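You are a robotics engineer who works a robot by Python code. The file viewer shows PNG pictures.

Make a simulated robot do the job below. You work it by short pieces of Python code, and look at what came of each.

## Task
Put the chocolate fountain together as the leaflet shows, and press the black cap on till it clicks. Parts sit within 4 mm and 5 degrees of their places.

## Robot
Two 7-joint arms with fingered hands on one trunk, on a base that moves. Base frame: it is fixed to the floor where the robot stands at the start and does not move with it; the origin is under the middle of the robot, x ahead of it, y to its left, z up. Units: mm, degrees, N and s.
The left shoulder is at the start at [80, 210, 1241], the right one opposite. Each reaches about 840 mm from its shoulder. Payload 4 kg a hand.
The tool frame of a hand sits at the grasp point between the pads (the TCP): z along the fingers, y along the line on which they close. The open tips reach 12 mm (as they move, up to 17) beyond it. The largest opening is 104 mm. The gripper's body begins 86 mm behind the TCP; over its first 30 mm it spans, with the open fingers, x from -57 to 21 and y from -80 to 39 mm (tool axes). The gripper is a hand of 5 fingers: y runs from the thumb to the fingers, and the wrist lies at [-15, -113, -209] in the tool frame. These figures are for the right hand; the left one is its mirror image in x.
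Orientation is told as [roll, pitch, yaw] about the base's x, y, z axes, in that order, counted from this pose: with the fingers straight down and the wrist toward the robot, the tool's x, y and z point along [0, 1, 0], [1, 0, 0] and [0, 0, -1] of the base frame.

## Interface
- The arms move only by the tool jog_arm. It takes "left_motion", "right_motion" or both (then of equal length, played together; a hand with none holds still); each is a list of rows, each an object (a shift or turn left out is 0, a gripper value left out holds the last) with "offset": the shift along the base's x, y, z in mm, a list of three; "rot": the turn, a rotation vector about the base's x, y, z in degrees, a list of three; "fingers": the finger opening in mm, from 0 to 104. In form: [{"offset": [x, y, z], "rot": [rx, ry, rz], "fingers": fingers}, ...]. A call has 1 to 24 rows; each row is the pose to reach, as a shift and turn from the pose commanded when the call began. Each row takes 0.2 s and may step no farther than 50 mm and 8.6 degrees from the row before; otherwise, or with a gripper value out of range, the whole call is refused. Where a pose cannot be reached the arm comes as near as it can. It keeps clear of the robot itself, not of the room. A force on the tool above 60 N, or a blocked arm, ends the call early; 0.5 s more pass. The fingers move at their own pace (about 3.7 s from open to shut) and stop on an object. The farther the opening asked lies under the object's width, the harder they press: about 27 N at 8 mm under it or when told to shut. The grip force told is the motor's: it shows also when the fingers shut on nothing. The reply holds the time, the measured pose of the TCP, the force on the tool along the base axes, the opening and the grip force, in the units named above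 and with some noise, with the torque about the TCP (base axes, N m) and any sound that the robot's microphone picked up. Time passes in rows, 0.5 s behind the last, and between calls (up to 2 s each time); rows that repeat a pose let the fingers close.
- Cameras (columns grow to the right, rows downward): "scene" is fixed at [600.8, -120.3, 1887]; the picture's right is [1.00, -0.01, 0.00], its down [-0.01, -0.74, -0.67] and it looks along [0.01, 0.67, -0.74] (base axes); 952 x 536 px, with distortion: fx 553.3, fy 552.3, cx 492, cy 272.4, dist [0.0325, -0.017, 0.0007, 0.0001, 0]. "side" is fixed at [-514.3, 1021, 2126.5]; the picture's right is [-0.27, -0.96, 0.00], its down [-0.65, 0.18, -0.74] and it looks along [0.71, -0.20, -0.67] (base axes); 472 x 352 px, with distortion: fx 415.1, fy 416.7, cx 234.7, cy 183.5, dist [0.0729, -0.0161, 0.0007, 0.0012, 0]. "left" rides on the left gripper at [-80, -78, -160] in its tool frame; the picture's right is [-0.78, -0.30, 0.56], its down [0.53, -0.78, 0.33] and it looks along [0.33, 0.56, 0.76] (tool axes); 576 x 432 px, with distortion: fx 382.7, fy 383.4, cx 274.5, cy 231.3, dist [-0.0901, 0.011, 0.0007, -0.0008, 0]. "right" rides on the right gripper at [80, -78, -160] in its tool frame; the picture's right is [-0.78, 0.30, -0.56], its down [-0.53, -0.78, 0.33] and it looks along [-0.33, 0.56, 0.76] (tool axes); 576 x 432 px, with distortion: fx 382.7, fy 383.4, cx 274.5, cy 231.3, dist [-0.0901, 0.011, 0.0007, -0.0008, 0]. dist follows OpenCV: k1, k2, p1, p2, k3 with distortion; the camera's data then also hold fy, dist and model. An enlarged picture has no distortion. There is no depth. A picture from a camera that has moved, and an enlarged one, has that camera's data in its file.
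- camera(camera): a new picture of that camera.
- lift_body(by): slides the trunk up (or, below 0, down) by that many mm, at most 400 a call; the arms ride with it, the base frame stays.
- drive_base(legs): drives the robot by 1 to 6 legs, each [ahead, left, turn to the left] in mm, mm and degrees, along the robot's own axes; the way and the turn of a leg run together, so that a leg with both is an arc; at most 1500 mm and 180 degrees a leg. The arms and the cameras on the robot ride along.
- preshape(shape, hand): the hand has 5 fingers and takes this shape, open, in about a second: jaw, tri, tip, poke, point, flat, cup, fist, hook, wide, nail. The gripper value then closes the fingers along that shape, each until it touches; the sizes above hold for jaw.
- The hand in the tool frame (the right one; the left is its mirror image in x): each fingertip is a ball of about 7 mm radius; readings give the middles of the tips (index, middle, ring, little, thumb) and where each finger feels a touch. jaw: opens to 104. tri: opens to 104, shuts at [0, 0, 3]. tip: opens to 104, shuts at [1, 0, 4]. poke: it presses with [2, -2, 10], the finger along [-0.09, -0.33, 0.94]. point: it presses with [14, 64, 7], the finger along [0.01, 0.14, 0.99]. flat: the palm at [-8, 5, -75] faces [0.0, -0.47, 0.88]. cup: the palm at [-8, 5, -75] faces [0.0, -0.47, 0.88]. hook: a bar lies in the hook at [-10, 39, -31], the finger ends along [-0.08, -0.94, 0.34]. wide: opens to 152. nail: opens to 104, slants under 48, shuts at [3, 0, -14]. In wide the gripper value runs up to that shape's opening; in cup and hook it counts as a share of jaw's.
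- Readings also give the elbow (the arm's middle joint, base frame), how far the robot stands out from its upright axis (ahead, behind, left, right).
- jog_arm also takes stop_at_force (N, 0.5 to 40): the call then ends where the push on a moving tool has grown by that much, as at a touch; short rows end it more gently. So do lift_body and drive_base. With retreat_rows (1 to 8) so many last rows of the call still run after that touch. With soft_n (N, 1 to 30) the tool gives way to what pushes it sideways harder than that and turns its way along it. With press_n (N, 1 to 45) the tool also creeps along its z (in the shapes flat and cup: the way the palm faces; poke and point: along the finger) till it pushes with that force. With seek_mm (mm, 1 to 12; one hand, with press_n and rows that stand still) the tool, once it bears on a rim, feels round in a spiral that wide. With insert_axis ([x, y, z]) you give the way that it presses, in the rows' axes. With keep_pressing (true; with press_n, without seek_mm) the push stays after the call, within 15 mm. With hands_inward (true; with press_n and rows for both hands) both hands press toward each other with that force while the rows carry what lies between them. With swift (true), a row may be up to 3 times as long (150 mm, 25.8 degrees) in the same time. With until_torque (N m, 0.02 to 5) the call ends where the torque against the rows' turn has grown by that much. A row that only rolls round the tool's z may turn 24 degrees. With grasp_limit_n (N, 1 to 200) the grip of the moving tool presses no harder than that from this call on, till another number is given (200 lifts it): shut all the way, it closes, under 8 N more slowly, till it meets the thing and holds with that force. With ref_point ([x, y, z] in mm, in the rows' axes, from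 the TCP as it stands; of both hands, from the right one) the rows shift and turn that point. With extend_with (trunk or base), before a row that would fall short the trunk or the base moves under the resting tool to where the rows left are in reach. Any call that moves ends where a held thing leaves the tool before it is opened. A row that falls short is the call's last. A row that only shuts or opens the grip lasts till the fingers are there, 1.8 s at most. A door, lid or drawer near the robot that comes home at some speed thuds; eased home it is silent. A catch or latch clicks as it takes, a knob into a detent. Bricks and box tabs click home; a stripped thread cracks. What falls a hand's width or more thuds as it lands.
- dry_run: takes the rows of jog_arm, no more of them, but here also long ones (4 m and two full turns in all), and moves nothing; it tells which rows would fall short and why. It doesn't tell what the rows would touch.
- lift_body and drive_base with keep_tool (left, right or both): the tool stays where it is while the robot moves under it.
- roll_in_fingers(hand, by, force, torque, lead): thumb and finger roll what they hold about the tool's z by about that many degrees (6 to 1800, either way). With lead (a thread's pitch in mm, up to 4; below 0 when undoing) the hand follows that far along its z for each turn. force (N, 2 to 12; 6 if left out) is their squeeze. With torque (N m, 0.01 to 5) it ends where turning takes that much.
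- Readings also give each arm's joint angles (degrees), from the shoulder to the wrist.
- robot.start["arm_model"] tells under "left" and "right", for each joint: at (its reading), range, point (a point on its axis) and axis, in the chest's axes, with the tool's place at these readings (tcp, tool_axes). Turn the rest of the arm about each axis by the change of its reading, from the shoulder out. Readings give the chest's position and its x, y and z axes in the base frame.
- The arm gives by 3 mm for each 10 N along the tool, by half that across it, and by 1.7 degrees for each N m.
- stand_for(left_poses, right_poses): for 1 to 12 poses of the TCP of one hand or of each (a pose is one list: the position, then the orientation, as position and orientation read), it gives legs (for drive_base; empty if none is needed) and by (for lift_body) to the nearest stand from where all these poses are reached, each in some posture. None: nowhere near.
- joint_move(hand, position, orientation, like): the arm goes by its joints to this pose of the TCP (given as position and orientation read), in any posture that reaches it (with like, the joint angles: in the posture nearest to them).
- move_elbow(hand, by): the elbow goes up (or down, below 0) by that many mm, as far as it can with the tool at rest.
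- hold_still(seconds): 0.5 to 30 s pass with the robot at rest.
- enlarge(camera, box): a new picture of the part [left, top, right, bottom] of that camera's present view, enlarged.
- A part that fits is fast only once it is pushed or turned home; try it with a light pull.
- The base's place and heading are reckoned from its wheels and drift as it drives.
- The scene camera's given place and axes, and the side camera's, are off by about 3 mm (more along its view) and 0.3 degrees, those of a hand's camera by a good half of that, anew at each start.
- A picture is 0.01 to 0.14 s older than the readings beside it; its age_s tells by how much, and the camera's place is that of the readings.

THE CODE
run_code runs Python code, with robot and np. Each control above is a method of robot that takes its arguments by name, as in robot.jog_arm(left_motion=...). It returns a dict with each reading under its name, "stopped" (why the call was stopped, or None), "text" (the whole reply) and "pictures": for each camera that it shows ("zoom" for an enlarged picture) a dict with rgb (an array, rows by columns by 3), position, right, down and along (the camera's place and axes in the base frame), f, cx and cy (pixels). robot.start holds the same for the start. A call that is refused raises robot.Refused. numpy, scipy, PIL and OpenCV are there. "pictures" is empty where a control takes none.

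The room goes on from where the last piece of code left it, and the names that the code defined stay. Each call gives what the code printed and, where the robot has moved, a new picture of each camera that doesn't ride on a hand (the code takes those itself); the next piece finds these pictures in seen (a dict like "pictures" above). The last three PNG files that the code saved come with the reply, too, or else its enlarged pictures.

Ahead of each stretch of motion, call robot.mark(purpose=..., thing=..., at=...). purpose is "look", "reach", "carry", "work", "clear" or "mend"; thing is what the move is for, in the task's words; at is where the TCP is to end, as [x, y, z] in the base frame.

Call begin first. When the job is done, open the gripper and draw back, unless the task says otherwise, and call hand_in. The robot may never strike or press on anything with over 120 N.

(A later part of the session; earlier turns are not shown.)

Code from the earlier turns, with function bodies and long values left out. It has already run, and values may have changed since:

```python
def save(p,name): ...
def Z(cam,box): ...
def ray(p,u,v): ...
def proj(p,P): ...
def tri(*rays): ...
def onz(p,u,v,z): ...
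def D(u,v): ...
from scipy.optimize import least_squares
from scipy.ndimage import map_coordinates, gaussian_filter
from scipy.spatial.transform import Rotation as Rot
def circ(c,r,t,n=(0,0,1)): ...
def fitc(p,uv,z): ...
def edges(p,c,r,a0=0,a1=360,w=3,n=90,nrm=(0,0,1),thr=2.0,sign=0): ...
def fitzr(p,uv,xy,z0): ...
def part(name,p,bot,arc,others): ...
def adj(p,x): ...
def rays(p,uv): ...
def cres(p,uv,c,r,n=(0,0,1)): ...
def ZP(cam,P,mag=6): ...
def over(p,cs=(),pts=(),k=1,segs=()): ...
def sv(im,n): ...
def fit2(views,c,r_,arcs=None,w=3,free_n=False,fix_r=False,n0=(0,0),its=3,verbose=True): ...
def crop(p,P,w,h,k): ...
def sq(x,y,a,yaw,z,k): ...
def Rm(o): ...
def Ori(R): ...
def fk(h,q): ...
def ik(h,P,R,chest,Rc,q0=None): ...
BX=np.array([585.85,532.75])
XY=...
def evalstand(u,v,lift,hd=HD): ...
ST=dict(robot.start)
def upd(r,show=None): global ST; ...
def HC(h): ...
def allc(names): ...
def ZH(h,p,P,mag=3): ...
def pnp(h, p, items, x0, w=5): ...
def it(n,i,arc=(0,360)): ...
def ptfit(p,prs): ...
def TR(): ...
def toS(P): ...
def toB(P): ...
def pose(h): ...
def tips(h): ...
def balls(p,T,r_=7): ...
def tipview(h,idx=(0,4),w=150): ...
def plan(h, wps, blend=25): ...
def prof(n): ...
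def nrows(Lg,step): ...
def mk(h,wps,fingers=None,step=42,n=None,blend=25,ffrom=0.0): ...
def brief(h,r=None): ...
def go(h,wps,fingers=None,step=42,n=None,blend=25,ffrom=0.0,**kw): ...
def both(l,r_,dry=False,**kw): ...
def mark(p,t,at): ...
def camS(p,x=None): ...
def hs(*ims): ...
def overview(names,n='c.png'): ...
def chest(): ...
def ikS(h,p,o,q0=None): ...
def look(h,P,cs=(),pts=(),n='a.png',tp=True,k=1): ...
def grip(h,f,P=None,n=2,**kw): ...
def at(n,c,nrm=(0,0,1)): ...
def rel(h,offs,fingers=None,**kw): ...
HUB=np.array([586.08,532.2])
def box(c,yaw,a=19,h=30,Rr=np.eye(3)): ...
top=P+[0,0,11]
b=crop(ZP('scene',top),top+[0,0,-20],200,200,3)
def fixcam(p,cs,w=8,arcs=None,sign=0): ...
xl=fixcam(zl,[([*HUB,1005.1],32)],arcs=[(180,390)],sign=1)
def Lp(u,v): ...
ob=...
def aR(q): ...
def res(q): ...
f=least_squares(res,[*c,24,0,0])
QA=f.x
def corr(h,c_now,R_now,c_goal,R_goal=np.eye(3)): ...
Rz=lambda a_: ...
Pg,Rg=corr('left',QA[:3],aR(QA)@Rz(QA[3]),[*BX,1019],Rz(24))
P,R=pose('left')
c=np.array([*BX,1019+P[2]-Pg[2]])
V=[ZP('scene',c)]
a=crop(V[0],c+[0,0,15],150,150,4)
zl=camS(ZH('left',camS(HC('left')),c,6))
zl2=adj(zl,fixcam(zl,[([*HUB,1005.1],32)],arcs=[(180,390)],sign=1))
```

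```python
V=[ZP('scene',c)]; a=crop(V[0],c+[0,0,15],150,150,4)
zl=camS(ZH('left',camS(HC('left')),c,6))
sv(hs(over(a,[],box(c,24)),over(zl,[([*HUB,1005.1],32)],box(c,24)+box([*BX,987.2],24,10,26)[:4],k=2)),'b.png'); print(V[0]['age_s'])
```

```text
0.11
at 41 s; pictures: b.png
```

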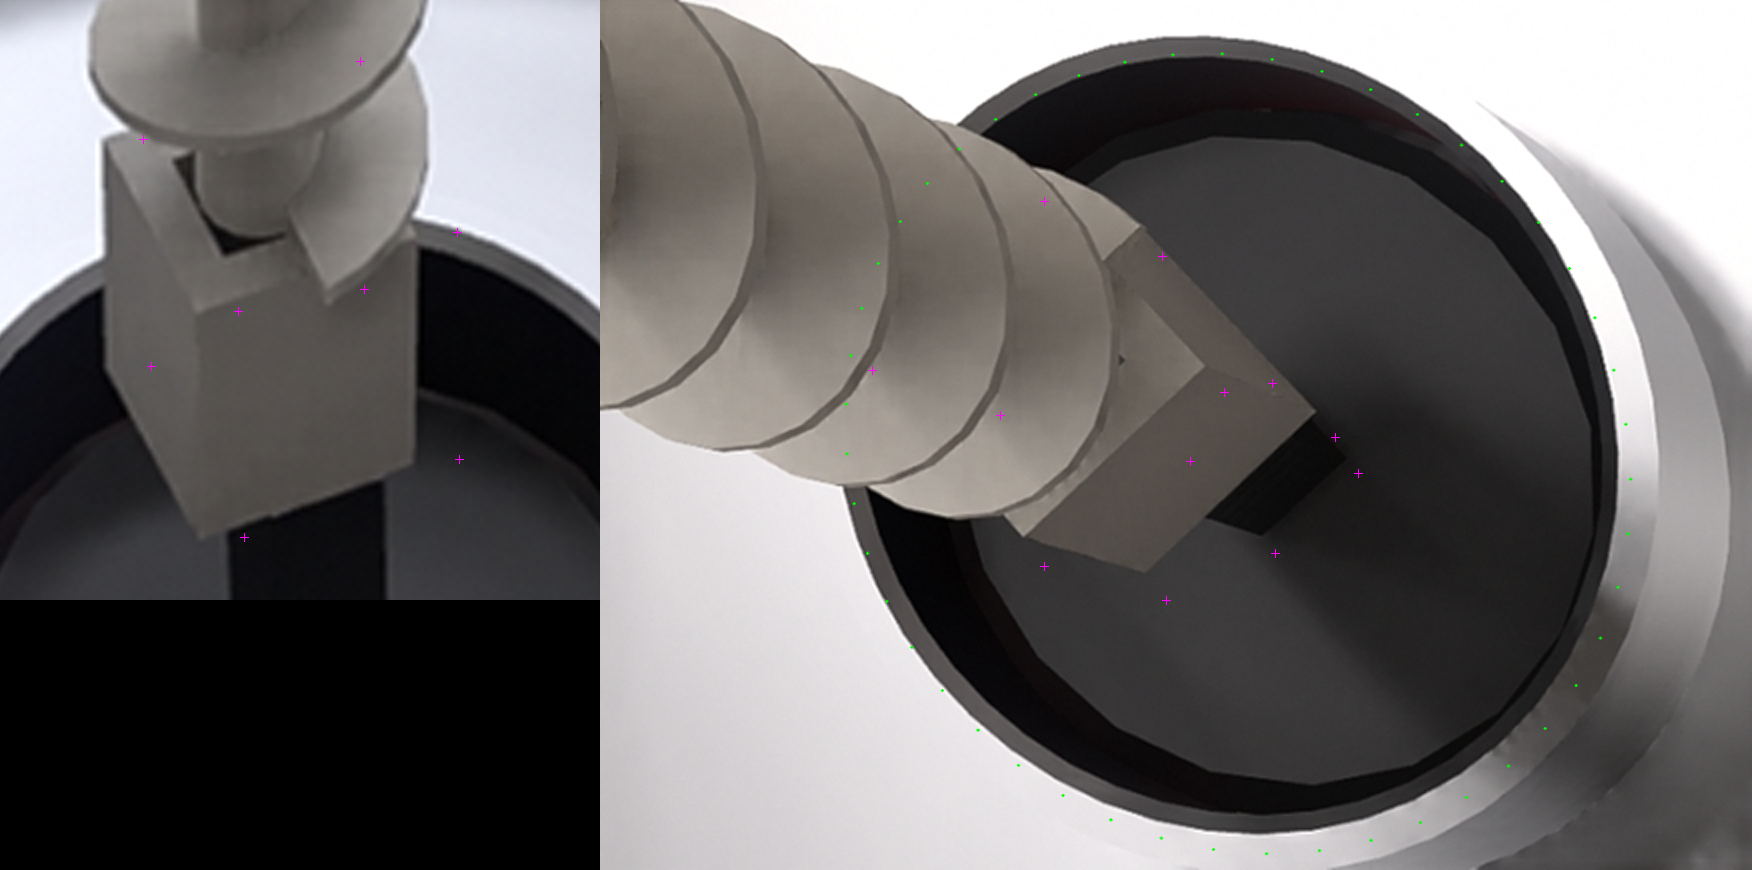

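```python
print(zl['age_s'])
r=upd(robot.hold_still(seconds=1.5)); brief('left',r)
def augview(c,n='a.png'):
    global a,zl
    z=ZP('scene',c); a=crop(z,c+[0,0,15],150,150,4)
    zl=camS(ZH('left',camS(HC('left')),c,6)); print(z['age_s'],zl['age_s'])
    sv(hs(over(a,[],box(c,24)),over(zl,[([*HUB,1005.1],32)],box(c,24)+box([*BX,987.2],24,10,26)[:4],k=2)),n)
augview(c)
```

```text
0.025
left S [ 586.3  531.5 1232.8] [ 0.5 -1.9  7. ] F [0.5, -0.7, -0.8] T [-0.01, 0.0, 0.0] gap 3.8 grip 9.8 time: 42.1 | left_mean force: [-0.01, -0.1, -0.53] | left_touch: [[-0.7, 3.4, 4.7], -, -, -, [1.6, -3.1, 2.5]] | right_mean force: [0.07, -0.09, 0.11]
0.07 0.052
at 42 s; pictures: scene, side, a.png
```

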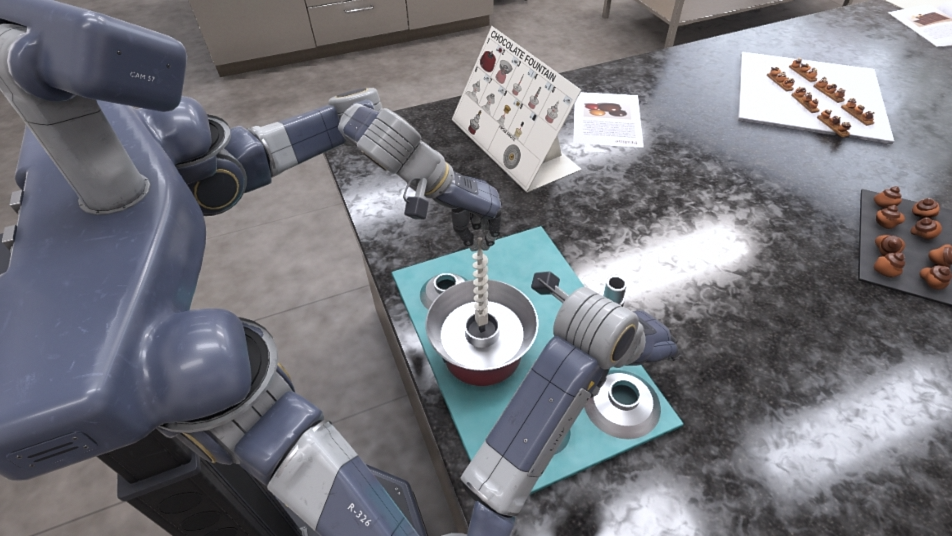

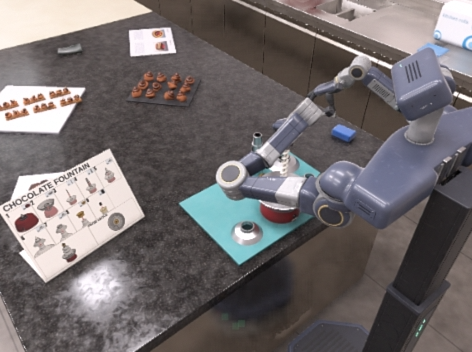

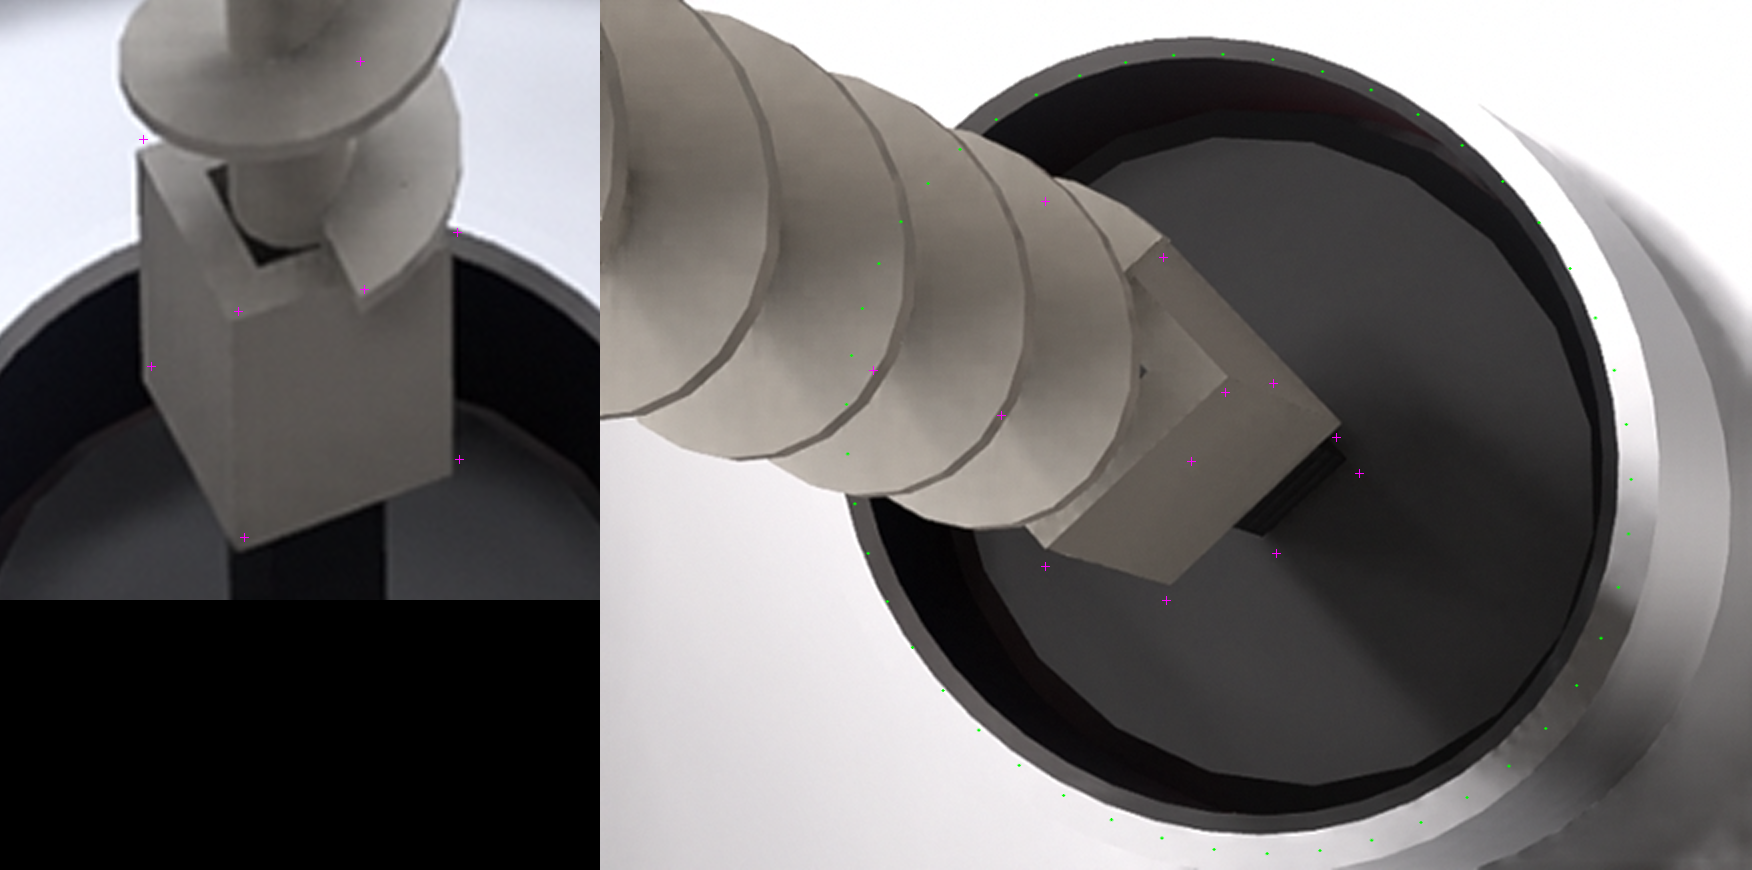

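```python
d=np.array([.55,1.35])
r=rel('left',[[*(d*.4),-.3],[*(d*.8),-.8],[*d,-1.6],[*d,-3],[*d,-5],[*d,-7.5],[*d,-11],[*d,-15],[*d,-19.5],[*d,-24],[*d,-27.5],[*d,-30],[*d,-31.5]],stop_at_force=3)
c=np.array([*BX,987.2]); augview(c)
```

```text
left S [ 586.4  533.4 1201.6] [ 0.5 -1.9  7. ] F [0.3, -0.4, -0.5] T [-0.01, 0.02, 0.0] gap 3.8 grip 10.0 time: 45.2 | left_touch: [[-0.4, 4.6, 4.4], -, -, -, [1.4, -2.2, 3.4]] | left joints allow a turn about the tool's z of: [210.0, -120.0]
0.091 0.039
at 45 s; pictures: scene, side, a.png
```

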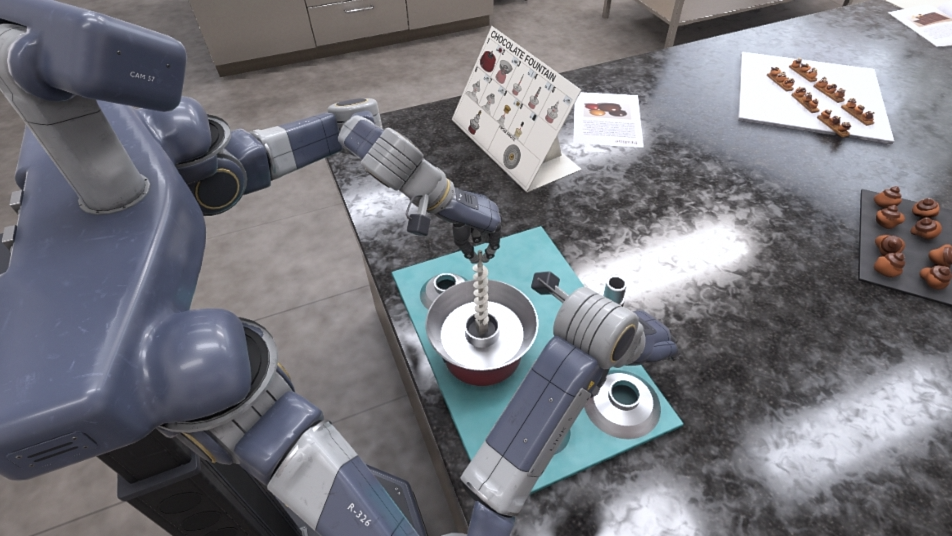

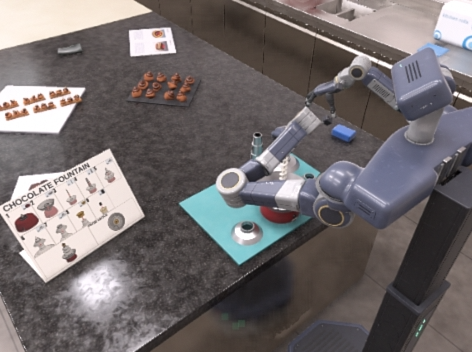

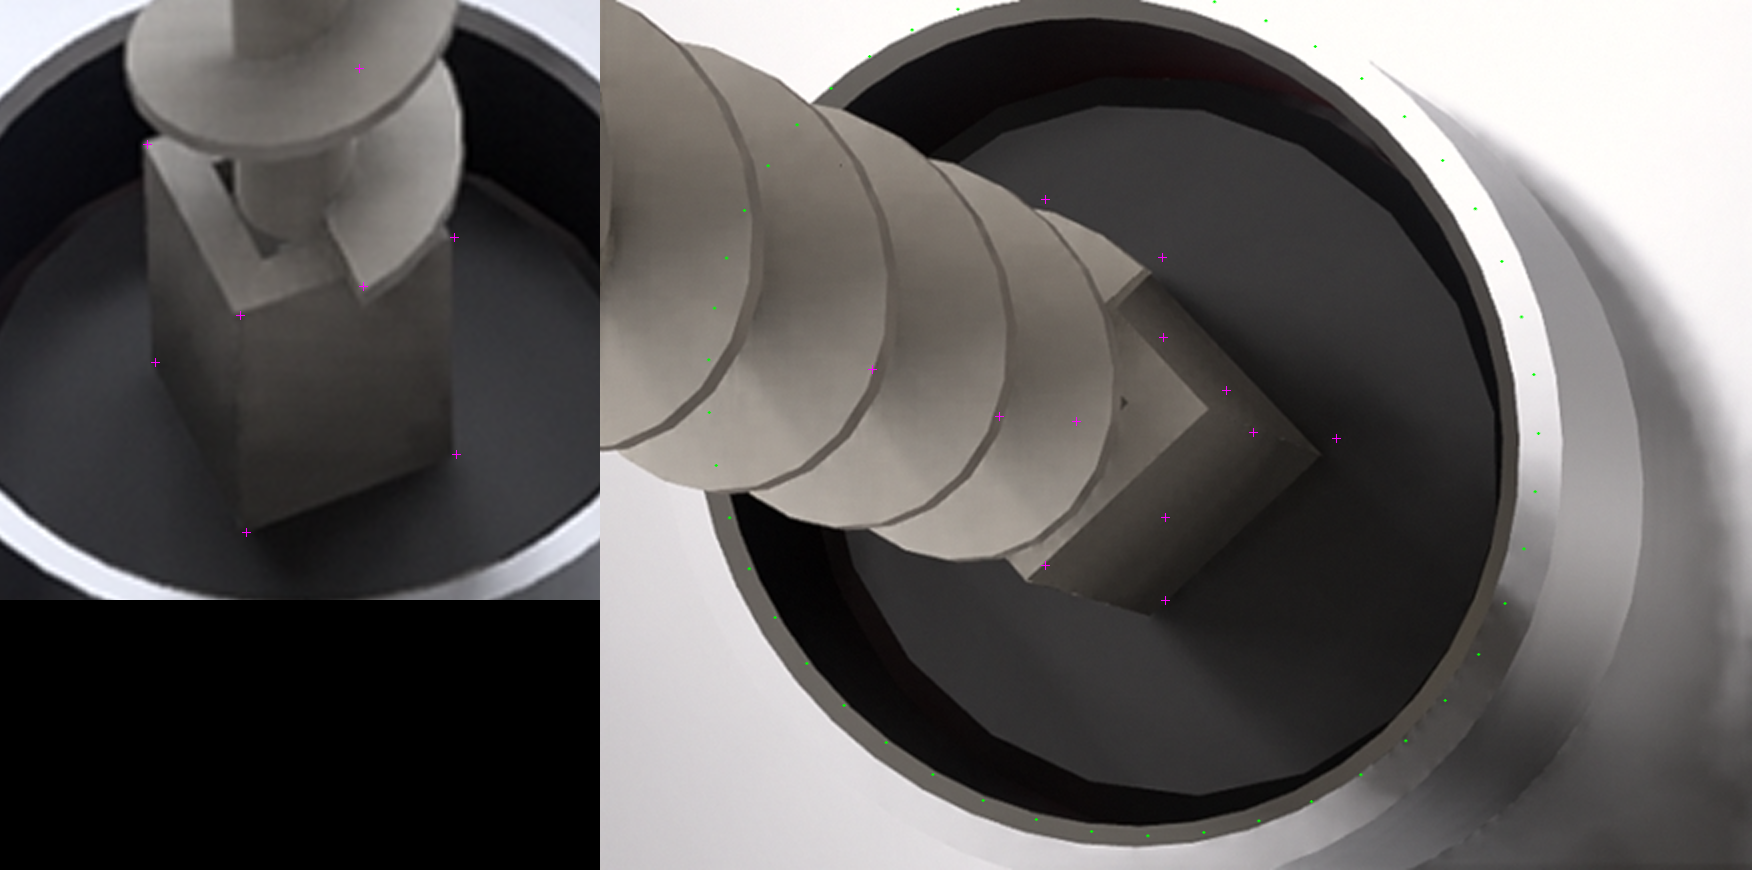

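```python
LW=[500,790,1060]
mark('clear','auger',[586,560,1255])
r=rel('left',[[0,0,-.6]],fingers=30,grasp_limit_n=200)
upd(robot.preshape(shape='tri',hand='right')); print(ST['right_fingertips'])
P,_=pose('left')
l=dict(wps=[([P[0],P[1],1258],None),([550,660,1250],[-15,0,15]),(LW,[-45,0,35])],fingers=72,blend=[22,60],step=36)
rr=dict(wps=[([*(XY['tower']+[-8,-40]),1185],[0,0,40]),([*XY['tower'],1135],[0,0,40])],fingers=56,blend=40,step=36)
both(l,rr,dry=True)
print(ikS('left',LW,[-45,0,35],ST['left_joint angles']))
```

```text
left S [ 586.6  533.6 1201.1] [ 0.5 -1.9  7. ] F [-0.2, 0.0, -1.0] T [0.0, -0.02, -0.01] gap 29.5 grip 0.1 time: 46.9 | left joints allow a turn about the tool's z of: [210.0, -120.0]
[[7.6, 57.9, 2.6], [-8.9, 59.1, 4.7], [-25.1, -7.0, -52.6], [-35.8, -8.8, -56.3], [0.1, -59.1, 1.9]]
14 every row is in reach
left fingertips at the last pose, as now bent (base frame): [[517.0, 790.0, 1061.0], [471.0, 810.0, 1092.0], [459.0, 823.0, 1086.0], [450.0, 832.0, 1082.0], [480.0, 765.0, 1062.0]]
right fingertips at the last pose, as now bent (base frame): [[872.0, 586.0, 1137.0], [884.0, 574.0, 1136.0], [843.0, 519.0, 1193.0], [849.0, 510.0, 1197.0], [787.0, 505.0, 1138.0]]
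(array([ 57.99550471,  16.46759447, -22.55500237,  96.74014189,
        55.69719749, -83.49202839,   1.19752173]), np.float64(0.0015927696597233545), array([ 165.64156346,  629.52425591, 1066.96845376]), array([ 316.12286987,  854.75943208, 1197.35527311]))
at 48 s; pictures: scene, side
```

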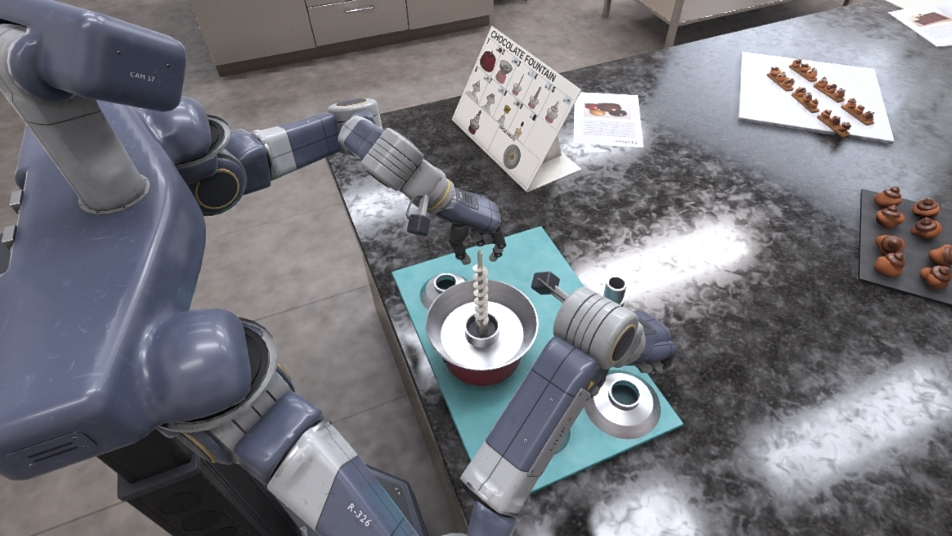

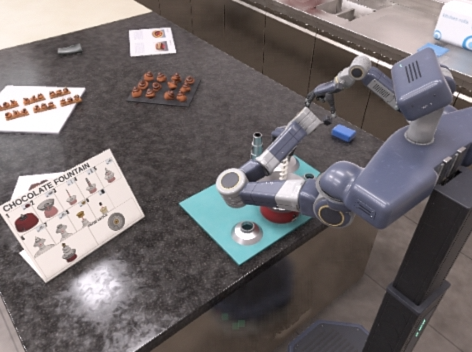

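```python
mark('reach','tower',[*XY['tower'],1088])
both(l,rr); print(ST['left_elbow'],ST['right_elbow'],ST['right_joint angles'],ST['right_fingertips'])
V=look('right',[*XY['tower'],1115],allc(['tower']))
fit2(V[:2],[*XY['tower'],1105.4],14.85,fix_r=True)
top=np.array([*BX,1213.5]); a=crop(ZP('scene',top),top,150,150,4); b=crop(ZP('side',top),top,75,75,8)
sv(hs(over(a,[],[top]),over(b,[],[top])),'b.png')
```

```text
left S [ 500.3  790.1 1060.8] [-45.    0.2  35.4] F [-0.1, -0.4, 0.0] T [0.0, -0.02, 0.0] gap 73.1 grip 0.1 
right S [ 836.5  554.5 1135.1] [-0.1  0.1 40.1] F [0.5, -0.1, 0.3] T [-0.03, 0.01, -0.01] gap 55.3 grip 0.0 time: 51.8 | left joints allow a turn about the tool's z of: [160.0, -170.0] | right joints allow a turn about the tool's z of: [70.0, -50.0]
[93.8, 666.2, 1086.7] [605.5, 202.2, 1287.3] [12.5, 77.0, -65.2, 51.9, 52.7, -65.2, 18.6] [[9.2, 34.8, 5.0], [-9.3, 35.1, 4.4], [-25.1, -6.7, -55.2], [-37.3, -9.2, -61.6], [-0.1, -36.1, 3.4]]
[ 838.47  553.15 1105.39   14.85] tilt [ 0. -0.] [54, 60] res 0.14
at 52 s; pictures: scene, side, a.png, b.png
```

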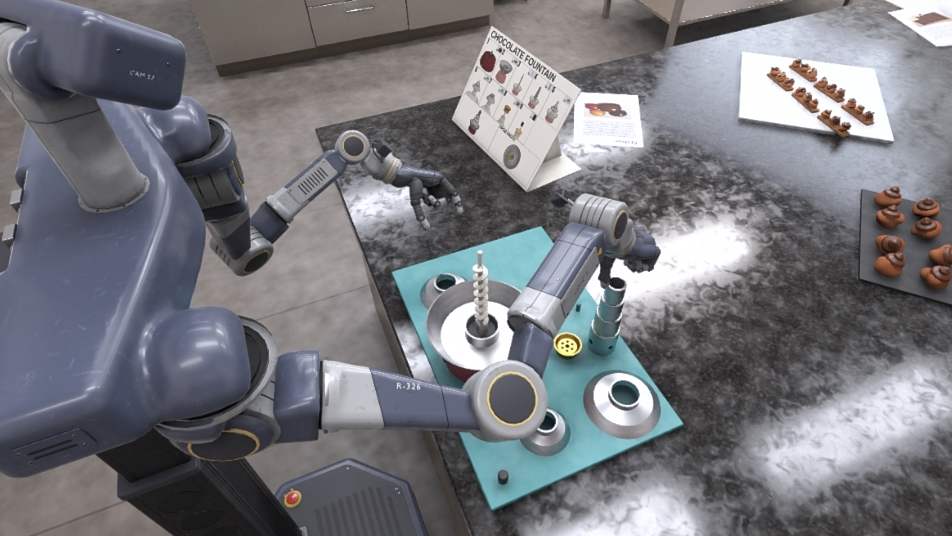

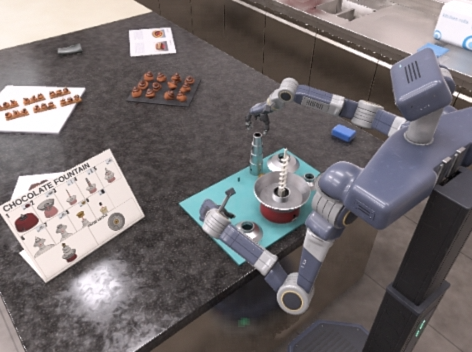

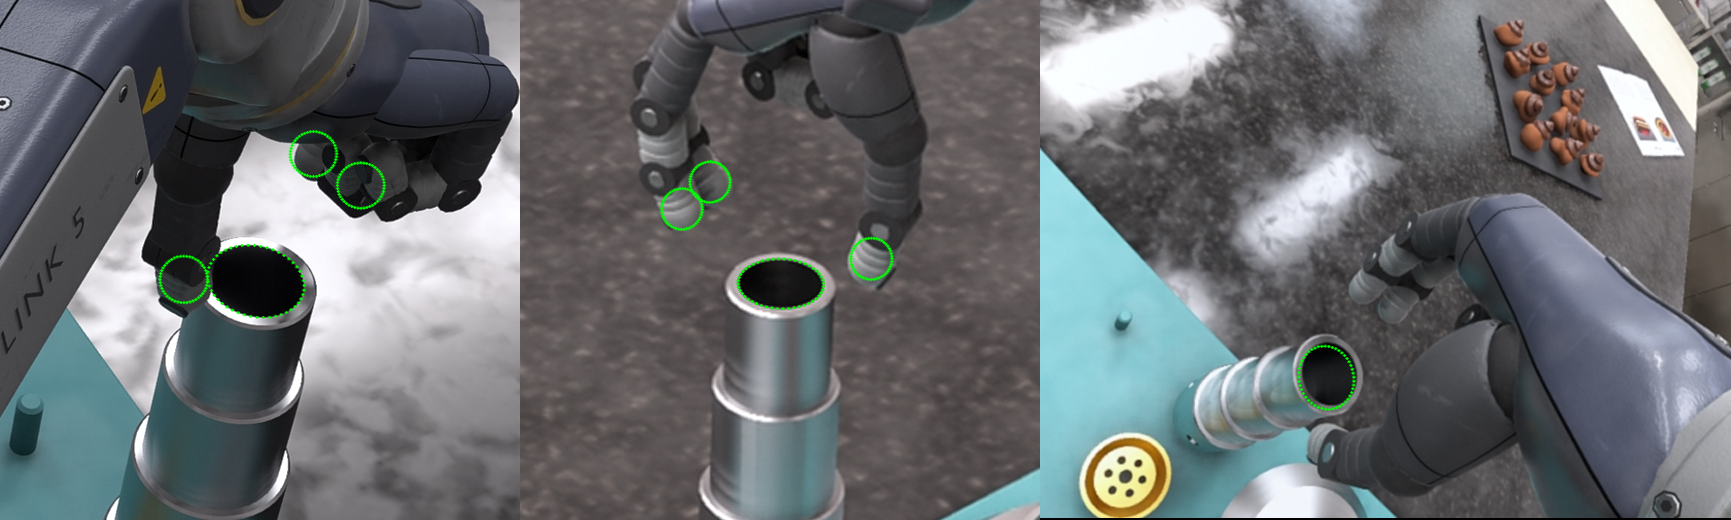

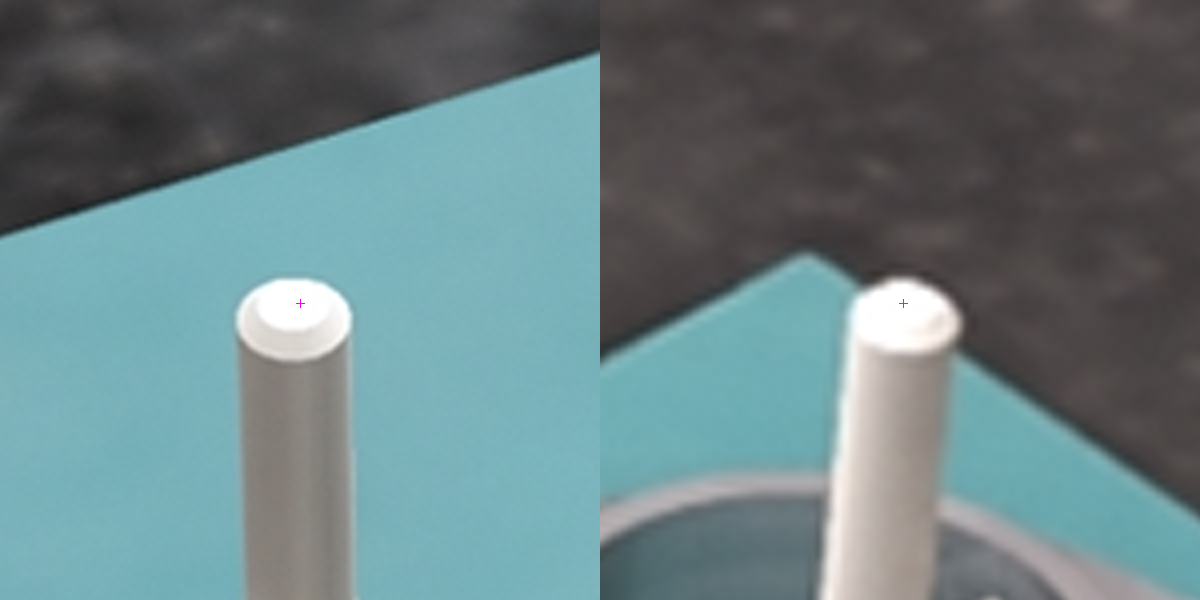

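```python
go('right',[([*(XY['tower']+[-.5,.3]),1088],[0,0,40])],fingers=50,step=16)
V=[ZP('scene',[*XY['tower'],1105]),ZP('side',[*XY['tower'],1105])]
x=fit2(V,[*XY['tower'],1105.4],14.85,fix_r=True)
P,_=pose('right'); e=np.linalg.norm(P[:2]-XY['tower']); print(e)
V=look('right',[*XY['tower'],1095],allc(['tower']),k=1.5)
```

```text
right S [ 838.7  553.4 1089. ] [-0.1  0.1 40.1] F [-0.9, 0.0, 0.4] T [0.02, -0.02, -0.01] gap 49.7 grip 0.1 time: 53.8 | right joints allow a turn about the tool's z of: [70.0, -50.0]
[ 838.43  553.18 1105.31   14.85] tilt [ 0. -0.] [40, 49] res 0.14
0.3945068600979794
at 54 s; pictures: scene, side, a.png
```

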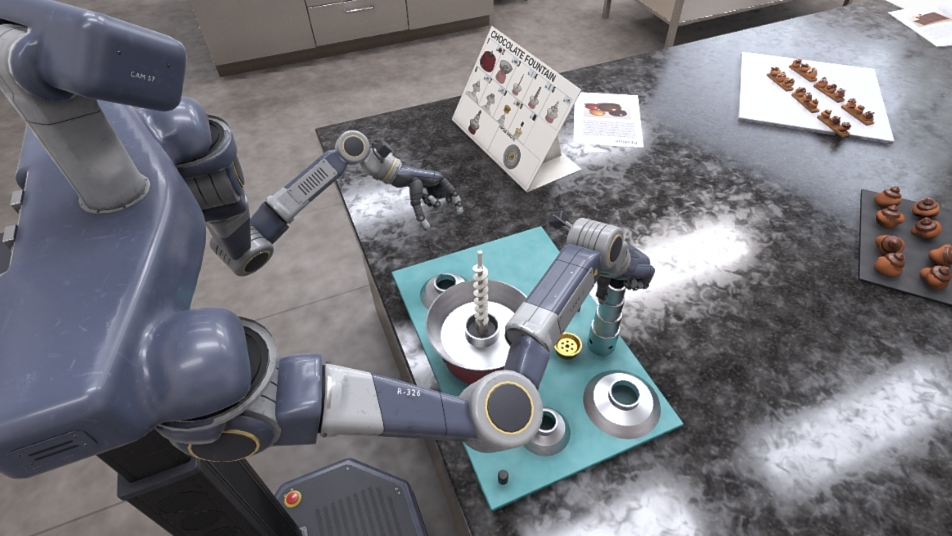

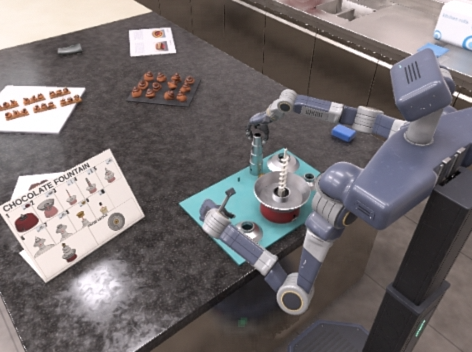

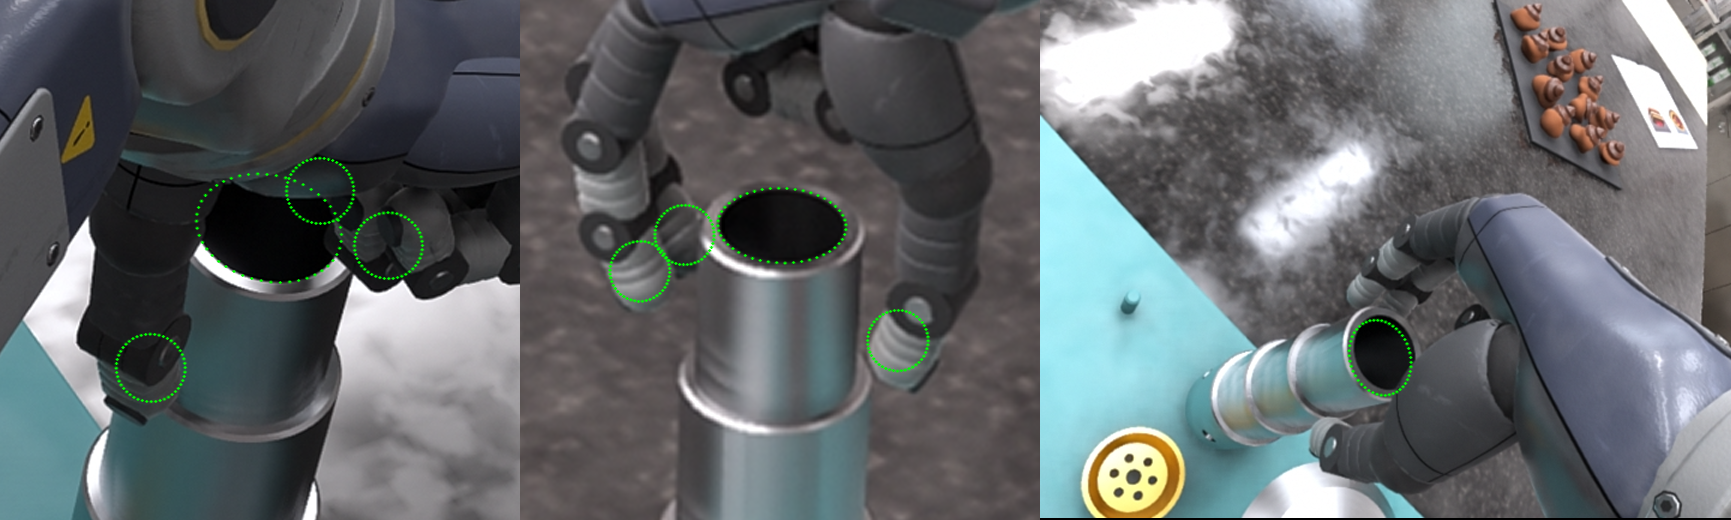

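```python
r=grip('right',0,n=2,grasp_limit_n=20)
V=look('right',[*XY['tower'],1095],allc(['tower']),k=1.5)
x=fit2(V[:2],[*XY['tower'],1105.4],14.85,fix_r=True,w=5)
P,R=pose('right'); HT=P[2]-905
wp=[([P[0]-5,P[1],1200],None),([750,545,1245+HT],None),([*BX,1245+HT],None),([*BX,1224+HT],None)]
rows=mk('right',wp,step=34,blend=[50,70,16]); print(len(rows),robot.dry_run(right_motion=rows)['text'])
```

```text
right S [ 838.7  552.6 1088.2] [-0.1  0.1 40.1] F [0.6, 0.2, -0.3] T [0.02, 0.0, 0.01] gap 29.5 grip 20.2 time: 55.5 | left_mean force: [0.04, 0.1, 0.03] | right_mean force: [0.3, 0.24, 0.08] | right_touch: [[7.0, 18.3, 4.0], [-6.3, 18.6, 3.1], -, -, [-0.3, -18.6, 2.8]] | right joints allow a turn about the tool's z of: [70.0, -50.0]
[[8.9, 20.9, 3.9], [-8.7, 22.6, 2.8], [-25.1, -6.8, -61.6], [-36.6, -7.2, -67.2], [0.0, -23.2, 3.4]]
[ 838.    552.96 1105.37   14.85] tilt [ 0. -0.] [43, 52] res 0.15
18 every row is in reach
right fingertips at the last pose, as now bent (base frame): [[591.0, 544.0, 1408.0], [604.0, 531.0, 1409.0], [592.0, 500.0, 1474.0], [599.0, 491.0, 1478.0], [563.0, 509.0, 1408.0]]
at 56 s; pictures: scene, side, a.png
```

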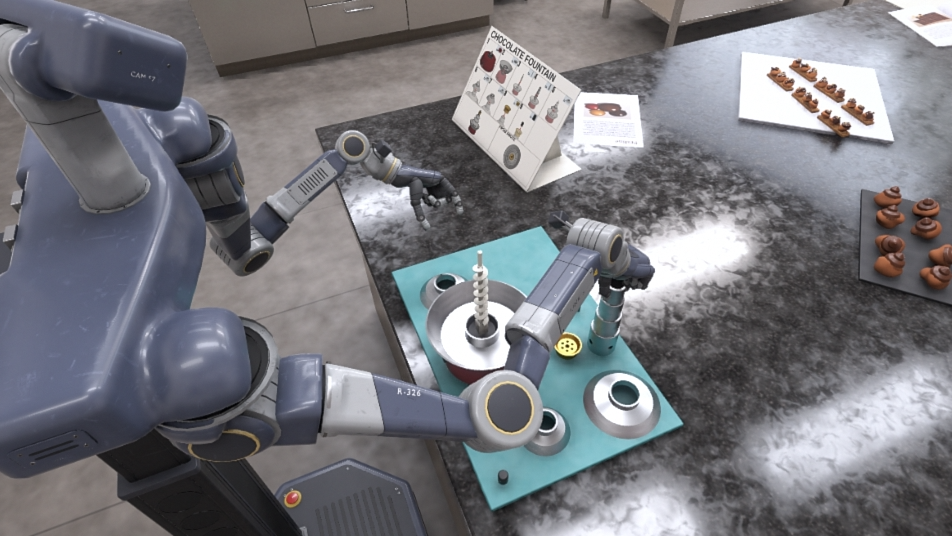

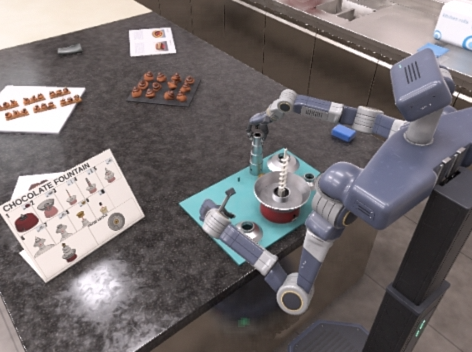

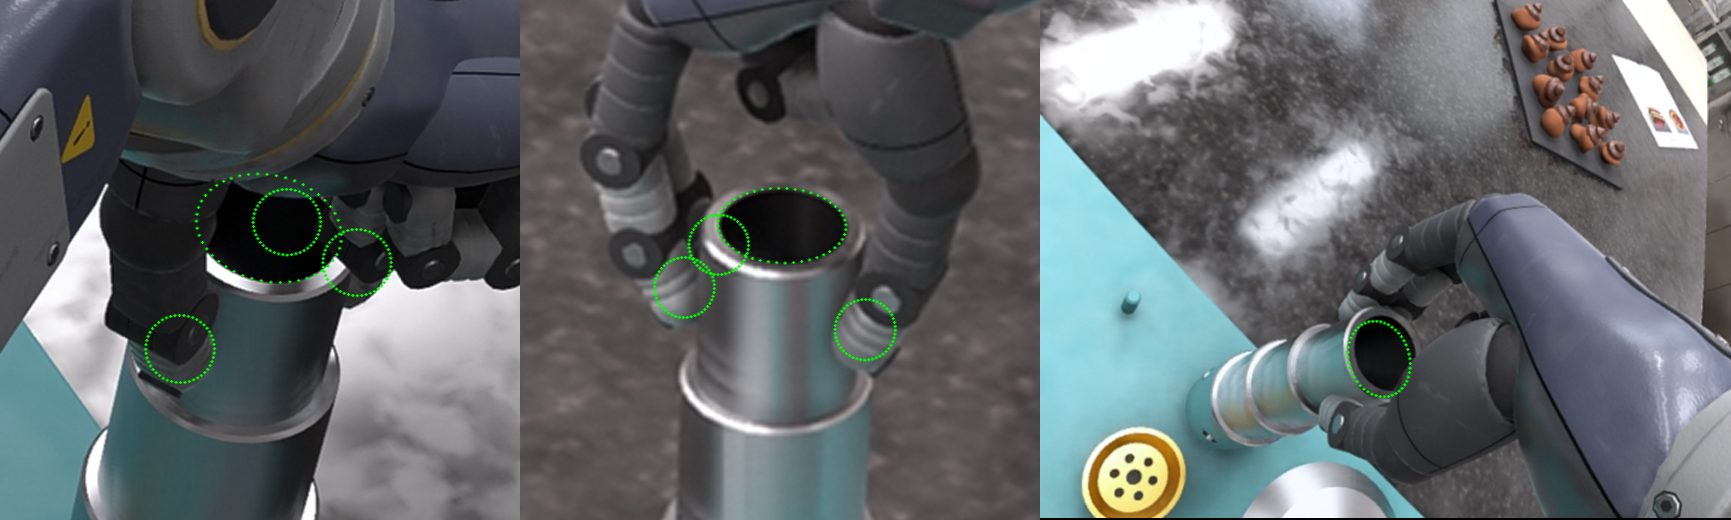

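```python
mark('carry','tower over the auger into the bowl hub',[*BX,987+HT])
Rref=V[2]
r=upd(robot.jog_arm(right_motion=rows+[rows[-1]]*2)); brief('right',r); print(ST['right_elbow'],ST['right_joint angles'],ST['right_fingertips'])
P,R=pose('right'); c=P-[0,0,HT]
TW=[(0,29.7),(64,29),(112,25.5),(157.5,22),(200.4,14.85)]
def tw(c,nrm=(0,0,1)): return [(np.array(c)+np.array(nrm)/np.linalg.norm(nrm)*h,r_,nrm) for h,r_ in TW]
def towview(c,nrm=(0,0,1),n='a.png'):
    m=np.array(c)+[0,0,80]
    V=[ZP('scene',m,4),ZP('side',m),camS(ZH('right',camS(HC('right')),np.array(c)+[0,0,110],2))]
    sv(hs(over(crop(V[0],m,250,500,1.7),tw(c,nrm)),over(crop(V[1],m,170,340,2.5),tw(c,nrm)),over(V[2],tw(c,nrm)+[([*HUB,1005.1],32)],k=1.5)),n); return V
V=towview(c)
```

```text
right S [ 586.9  533.7 1405.9] [-0.1  0.1 40.1] F [-0.7, -0.1, -3.7] T [0.01, -0.04, 0.01] gap 28.4 grip 19.6 time: 60.4 | left_mean force: [-0.07, -0.07, 0.0] | right_mean force: [0.13, 0.02, -2.81] | right_touch: [[7.0, 18.1, 4.5], [-6.1, 17.6, 2.7], -, -, [1.7, -18.0, 2.8]] | right joints allow a turn about the tool's z of: [10.0, -110.0]
[601.9, 207.1, 1452.2] [11.1, 109.5, -53.7, 85.0, 74.0, -107.5, 52.9] [[8.9, 20.9, 3.9], [-8.9, 21.4, 2.3], [-24.2, -5.1, -66.4], [-37.1, -5.8, -71.1], [0.9, -22.2, 3.1]]
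at 60 s; pictures: scene, side, a.png
```

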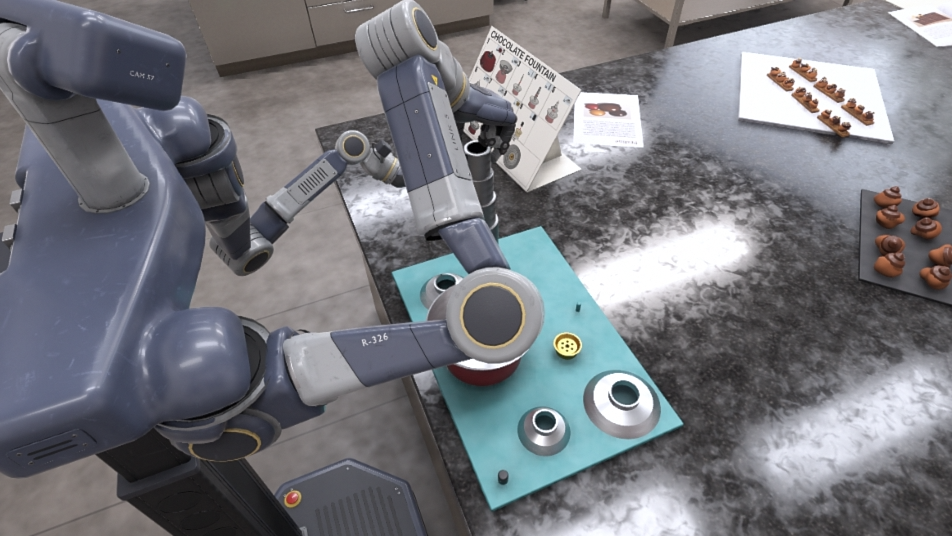

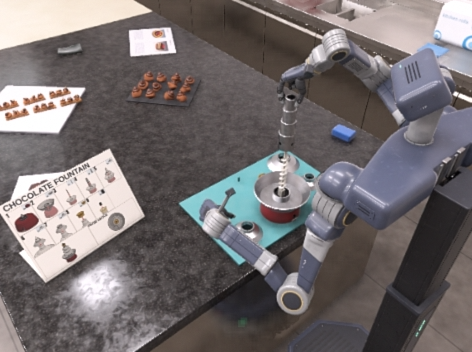

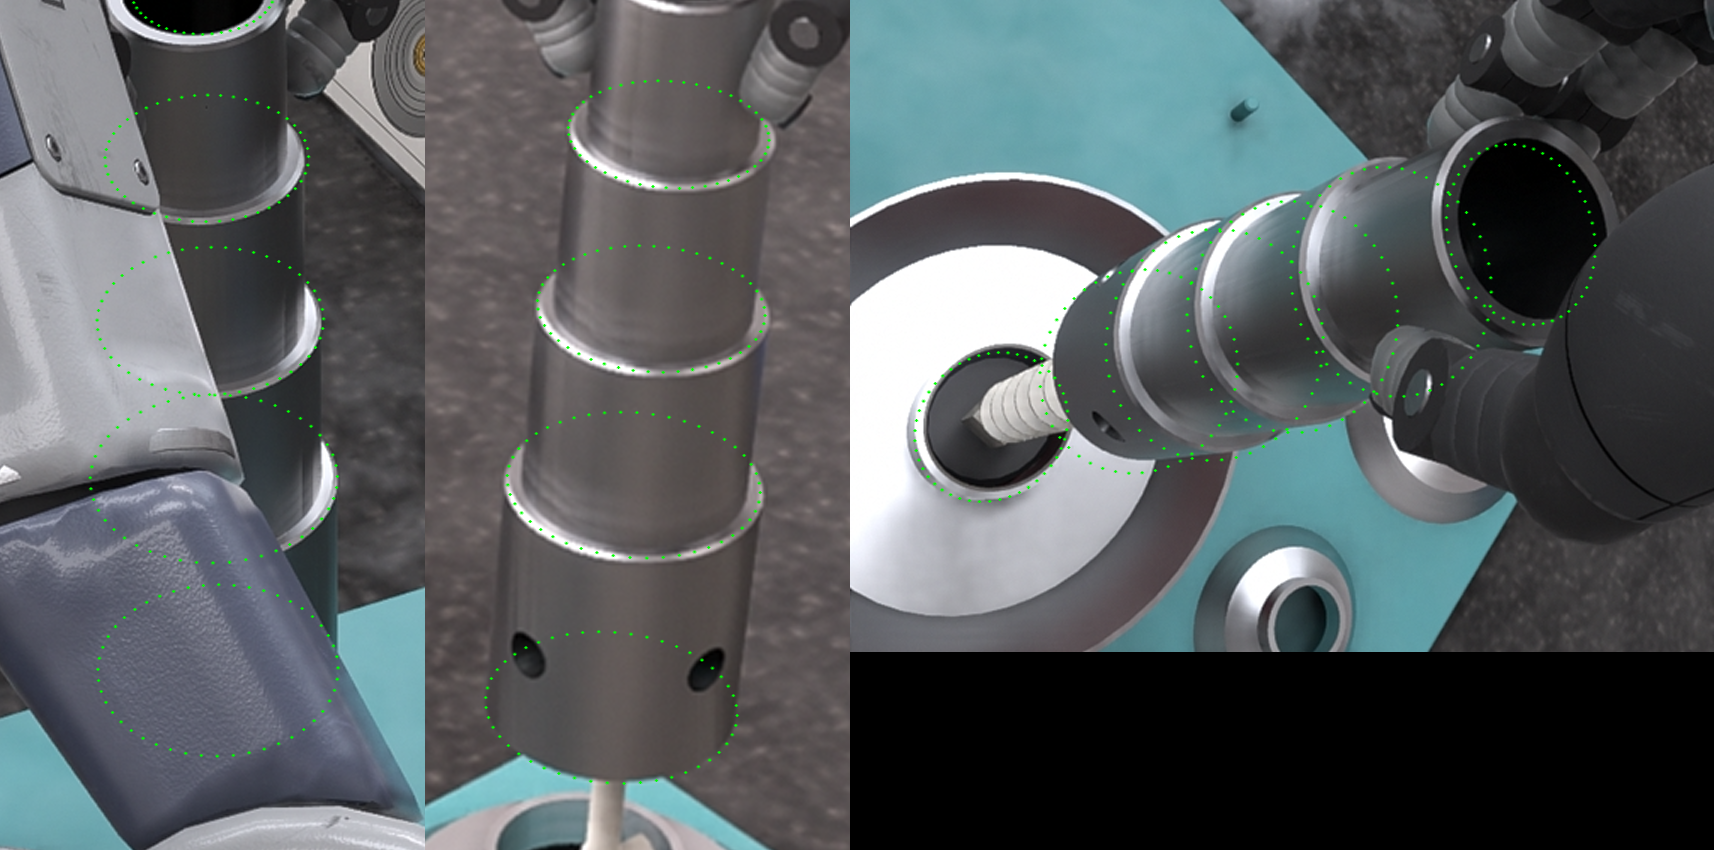

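```python
def sil(p,c,r_,side,w=3.5):
    # signed distance (mm) of a vertical cylinder's outline from the axis through c, across the view
    d=np.array(c)-p['position']; e=np.cross(d,[0,0,1.]); e/=np.linalg.norm(e)
    s=np.arange(r_-w,r_+w,.05)*side; im=gaussian_filter(p['rgb'].astype(float),(.6,.6,0)); acc=0
    for dz in np.linspace(-5,5,15):
        q=proj(p,np.array(c)+[0,0,dz]+s[:,None]*e); acc=acc+np.stack([map_coordinates(im[...,k],[q[:,1],q[:,0]],order=1) for k in range(3)],1)/15
    g=np.linalg.norm(acc[14:]-acc[:-14],axis=1); i=g.argmax(); return round(float(s[7+i]),2),round(float(g[i]),1),e.round(2)
for h,r_ in[(15,30),(45,30),(85,26),(100,26),(135,22.5),(148,22.5),(190,19)]:
    cc=c+[0,0,h]; L_,R_=sil(V[1],cc,r_,-1),sil(V[1],cc,r_,1); S_=sil(V[0],cc,r_,1)
    rad=(R_[0]-L_[0])/2
    print(h,'side off %.2f r %.2f'%((L_[0]+R_[0])/2,rad),L_[1],R_[1],'scene off %.2f'%(S_[0]-rad),S_[1])
print(R_[2],S_[2],c)
t=c+[0,0,200.4]; fit2([ZP('scene',t),ZP('side',t)],t,14.85,w=7,fix_r=True);
```

```text
15 side off -0.10 r 29.40 14.2 32.8 scene off 0.00 89.9
45 side off -0.03 r 29.52 19.2 35.6 scene off -1.07 13.2
85 side off 0.30 r 25.90 20.5 23.4 scene off -0.95 22.2
100 side off 1.57 r 24.68 32.5 22.8 scene off -1.32 47.2
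135 side off 0.58 r 22.48 20.2 18.1 scene off -1.88 18.7
148 side off 1.42 r 21.73 33.4 9.1 scene off -1.93 25.4
190 side off 0.58 r 18.73 20.6 8.9 scene off -1.48 56.9
[-0.41 -0.91  0.  ] [ 1.    0.02 -0.  ] [ 586.85689221  533.67329561 1222.7       ]
[ 585.01  532.84 1423.43   14.85] tilt [-0. -0.] [51, 54] res 0.48
at 60 s; pictures: 199_zoom.png, 200_zoom.png
```

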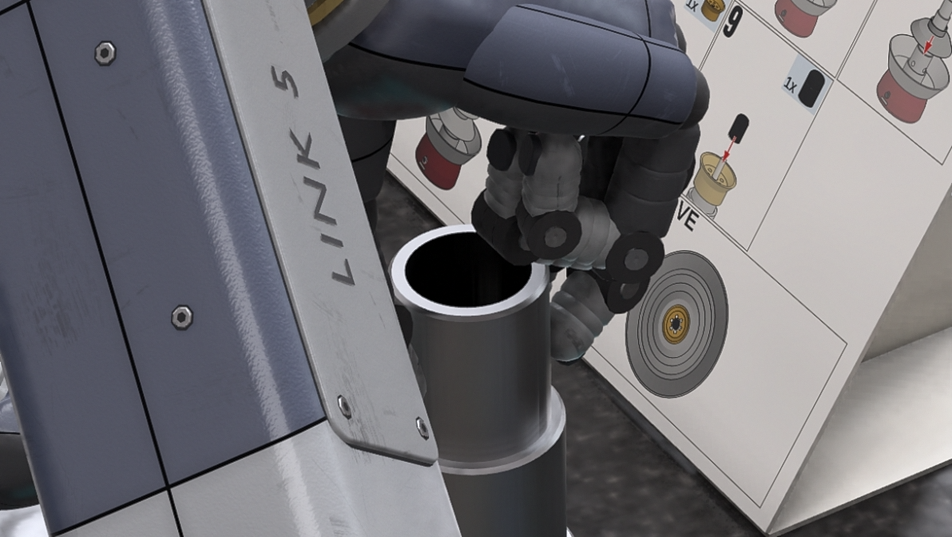

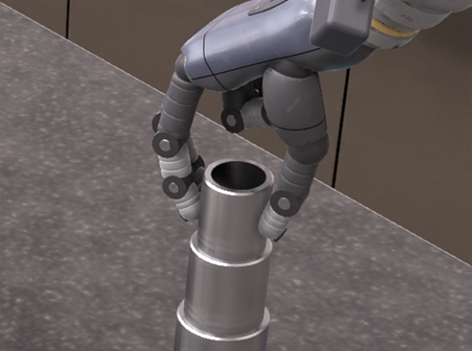

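```python
def Rn(nv):
    nv=np.array(nv,float)/np.linalg.norm(nv); return Rot.from_rotvec(np.cross([0,0,1.],nv)).as_matrix()
cb=np.array([586.15,534.2,1222.8]); ct=np.array([585.05,533.2,1423.2])
AX=np.array([585.8,532.6])
P1,R1_=corr('right',cb,Rn(ct-cb),[*AX,1205]); P2,_=corr('right',cb,Rn(ct-cb),[*AX,1014])
r=go('right',[(P1,R1_),(P2,R1_)],step=12,blend=5,stop_at_force=4)
P,R=pose('right'); c=np.array([*AX,1014])+(P-P2); print(c,ST['right_elbow'])
V=towview(c)
```

```text
right S [ 587.3  532.9 1198.1] [ 0.1  0.4 40.1] F [-0.4, -0.2, -3.2] T [0.01, 0.02, -0.01] gap 28.2 grip 20.1 time: 69.5 | right_touch: [[6.6, 17.8, 4.4], [-5.5, 18.2, 4.3], -, -, [1.2, -18.0, 3.0]] | right joints allow a turn about the tool's z of: [120.0, -180.0]
[ 585.54987981  532.48882236 1015.0062895 ] [618.2, 169.6, 1346.8]
at 69 s; pictures: scene, side, a.png
```

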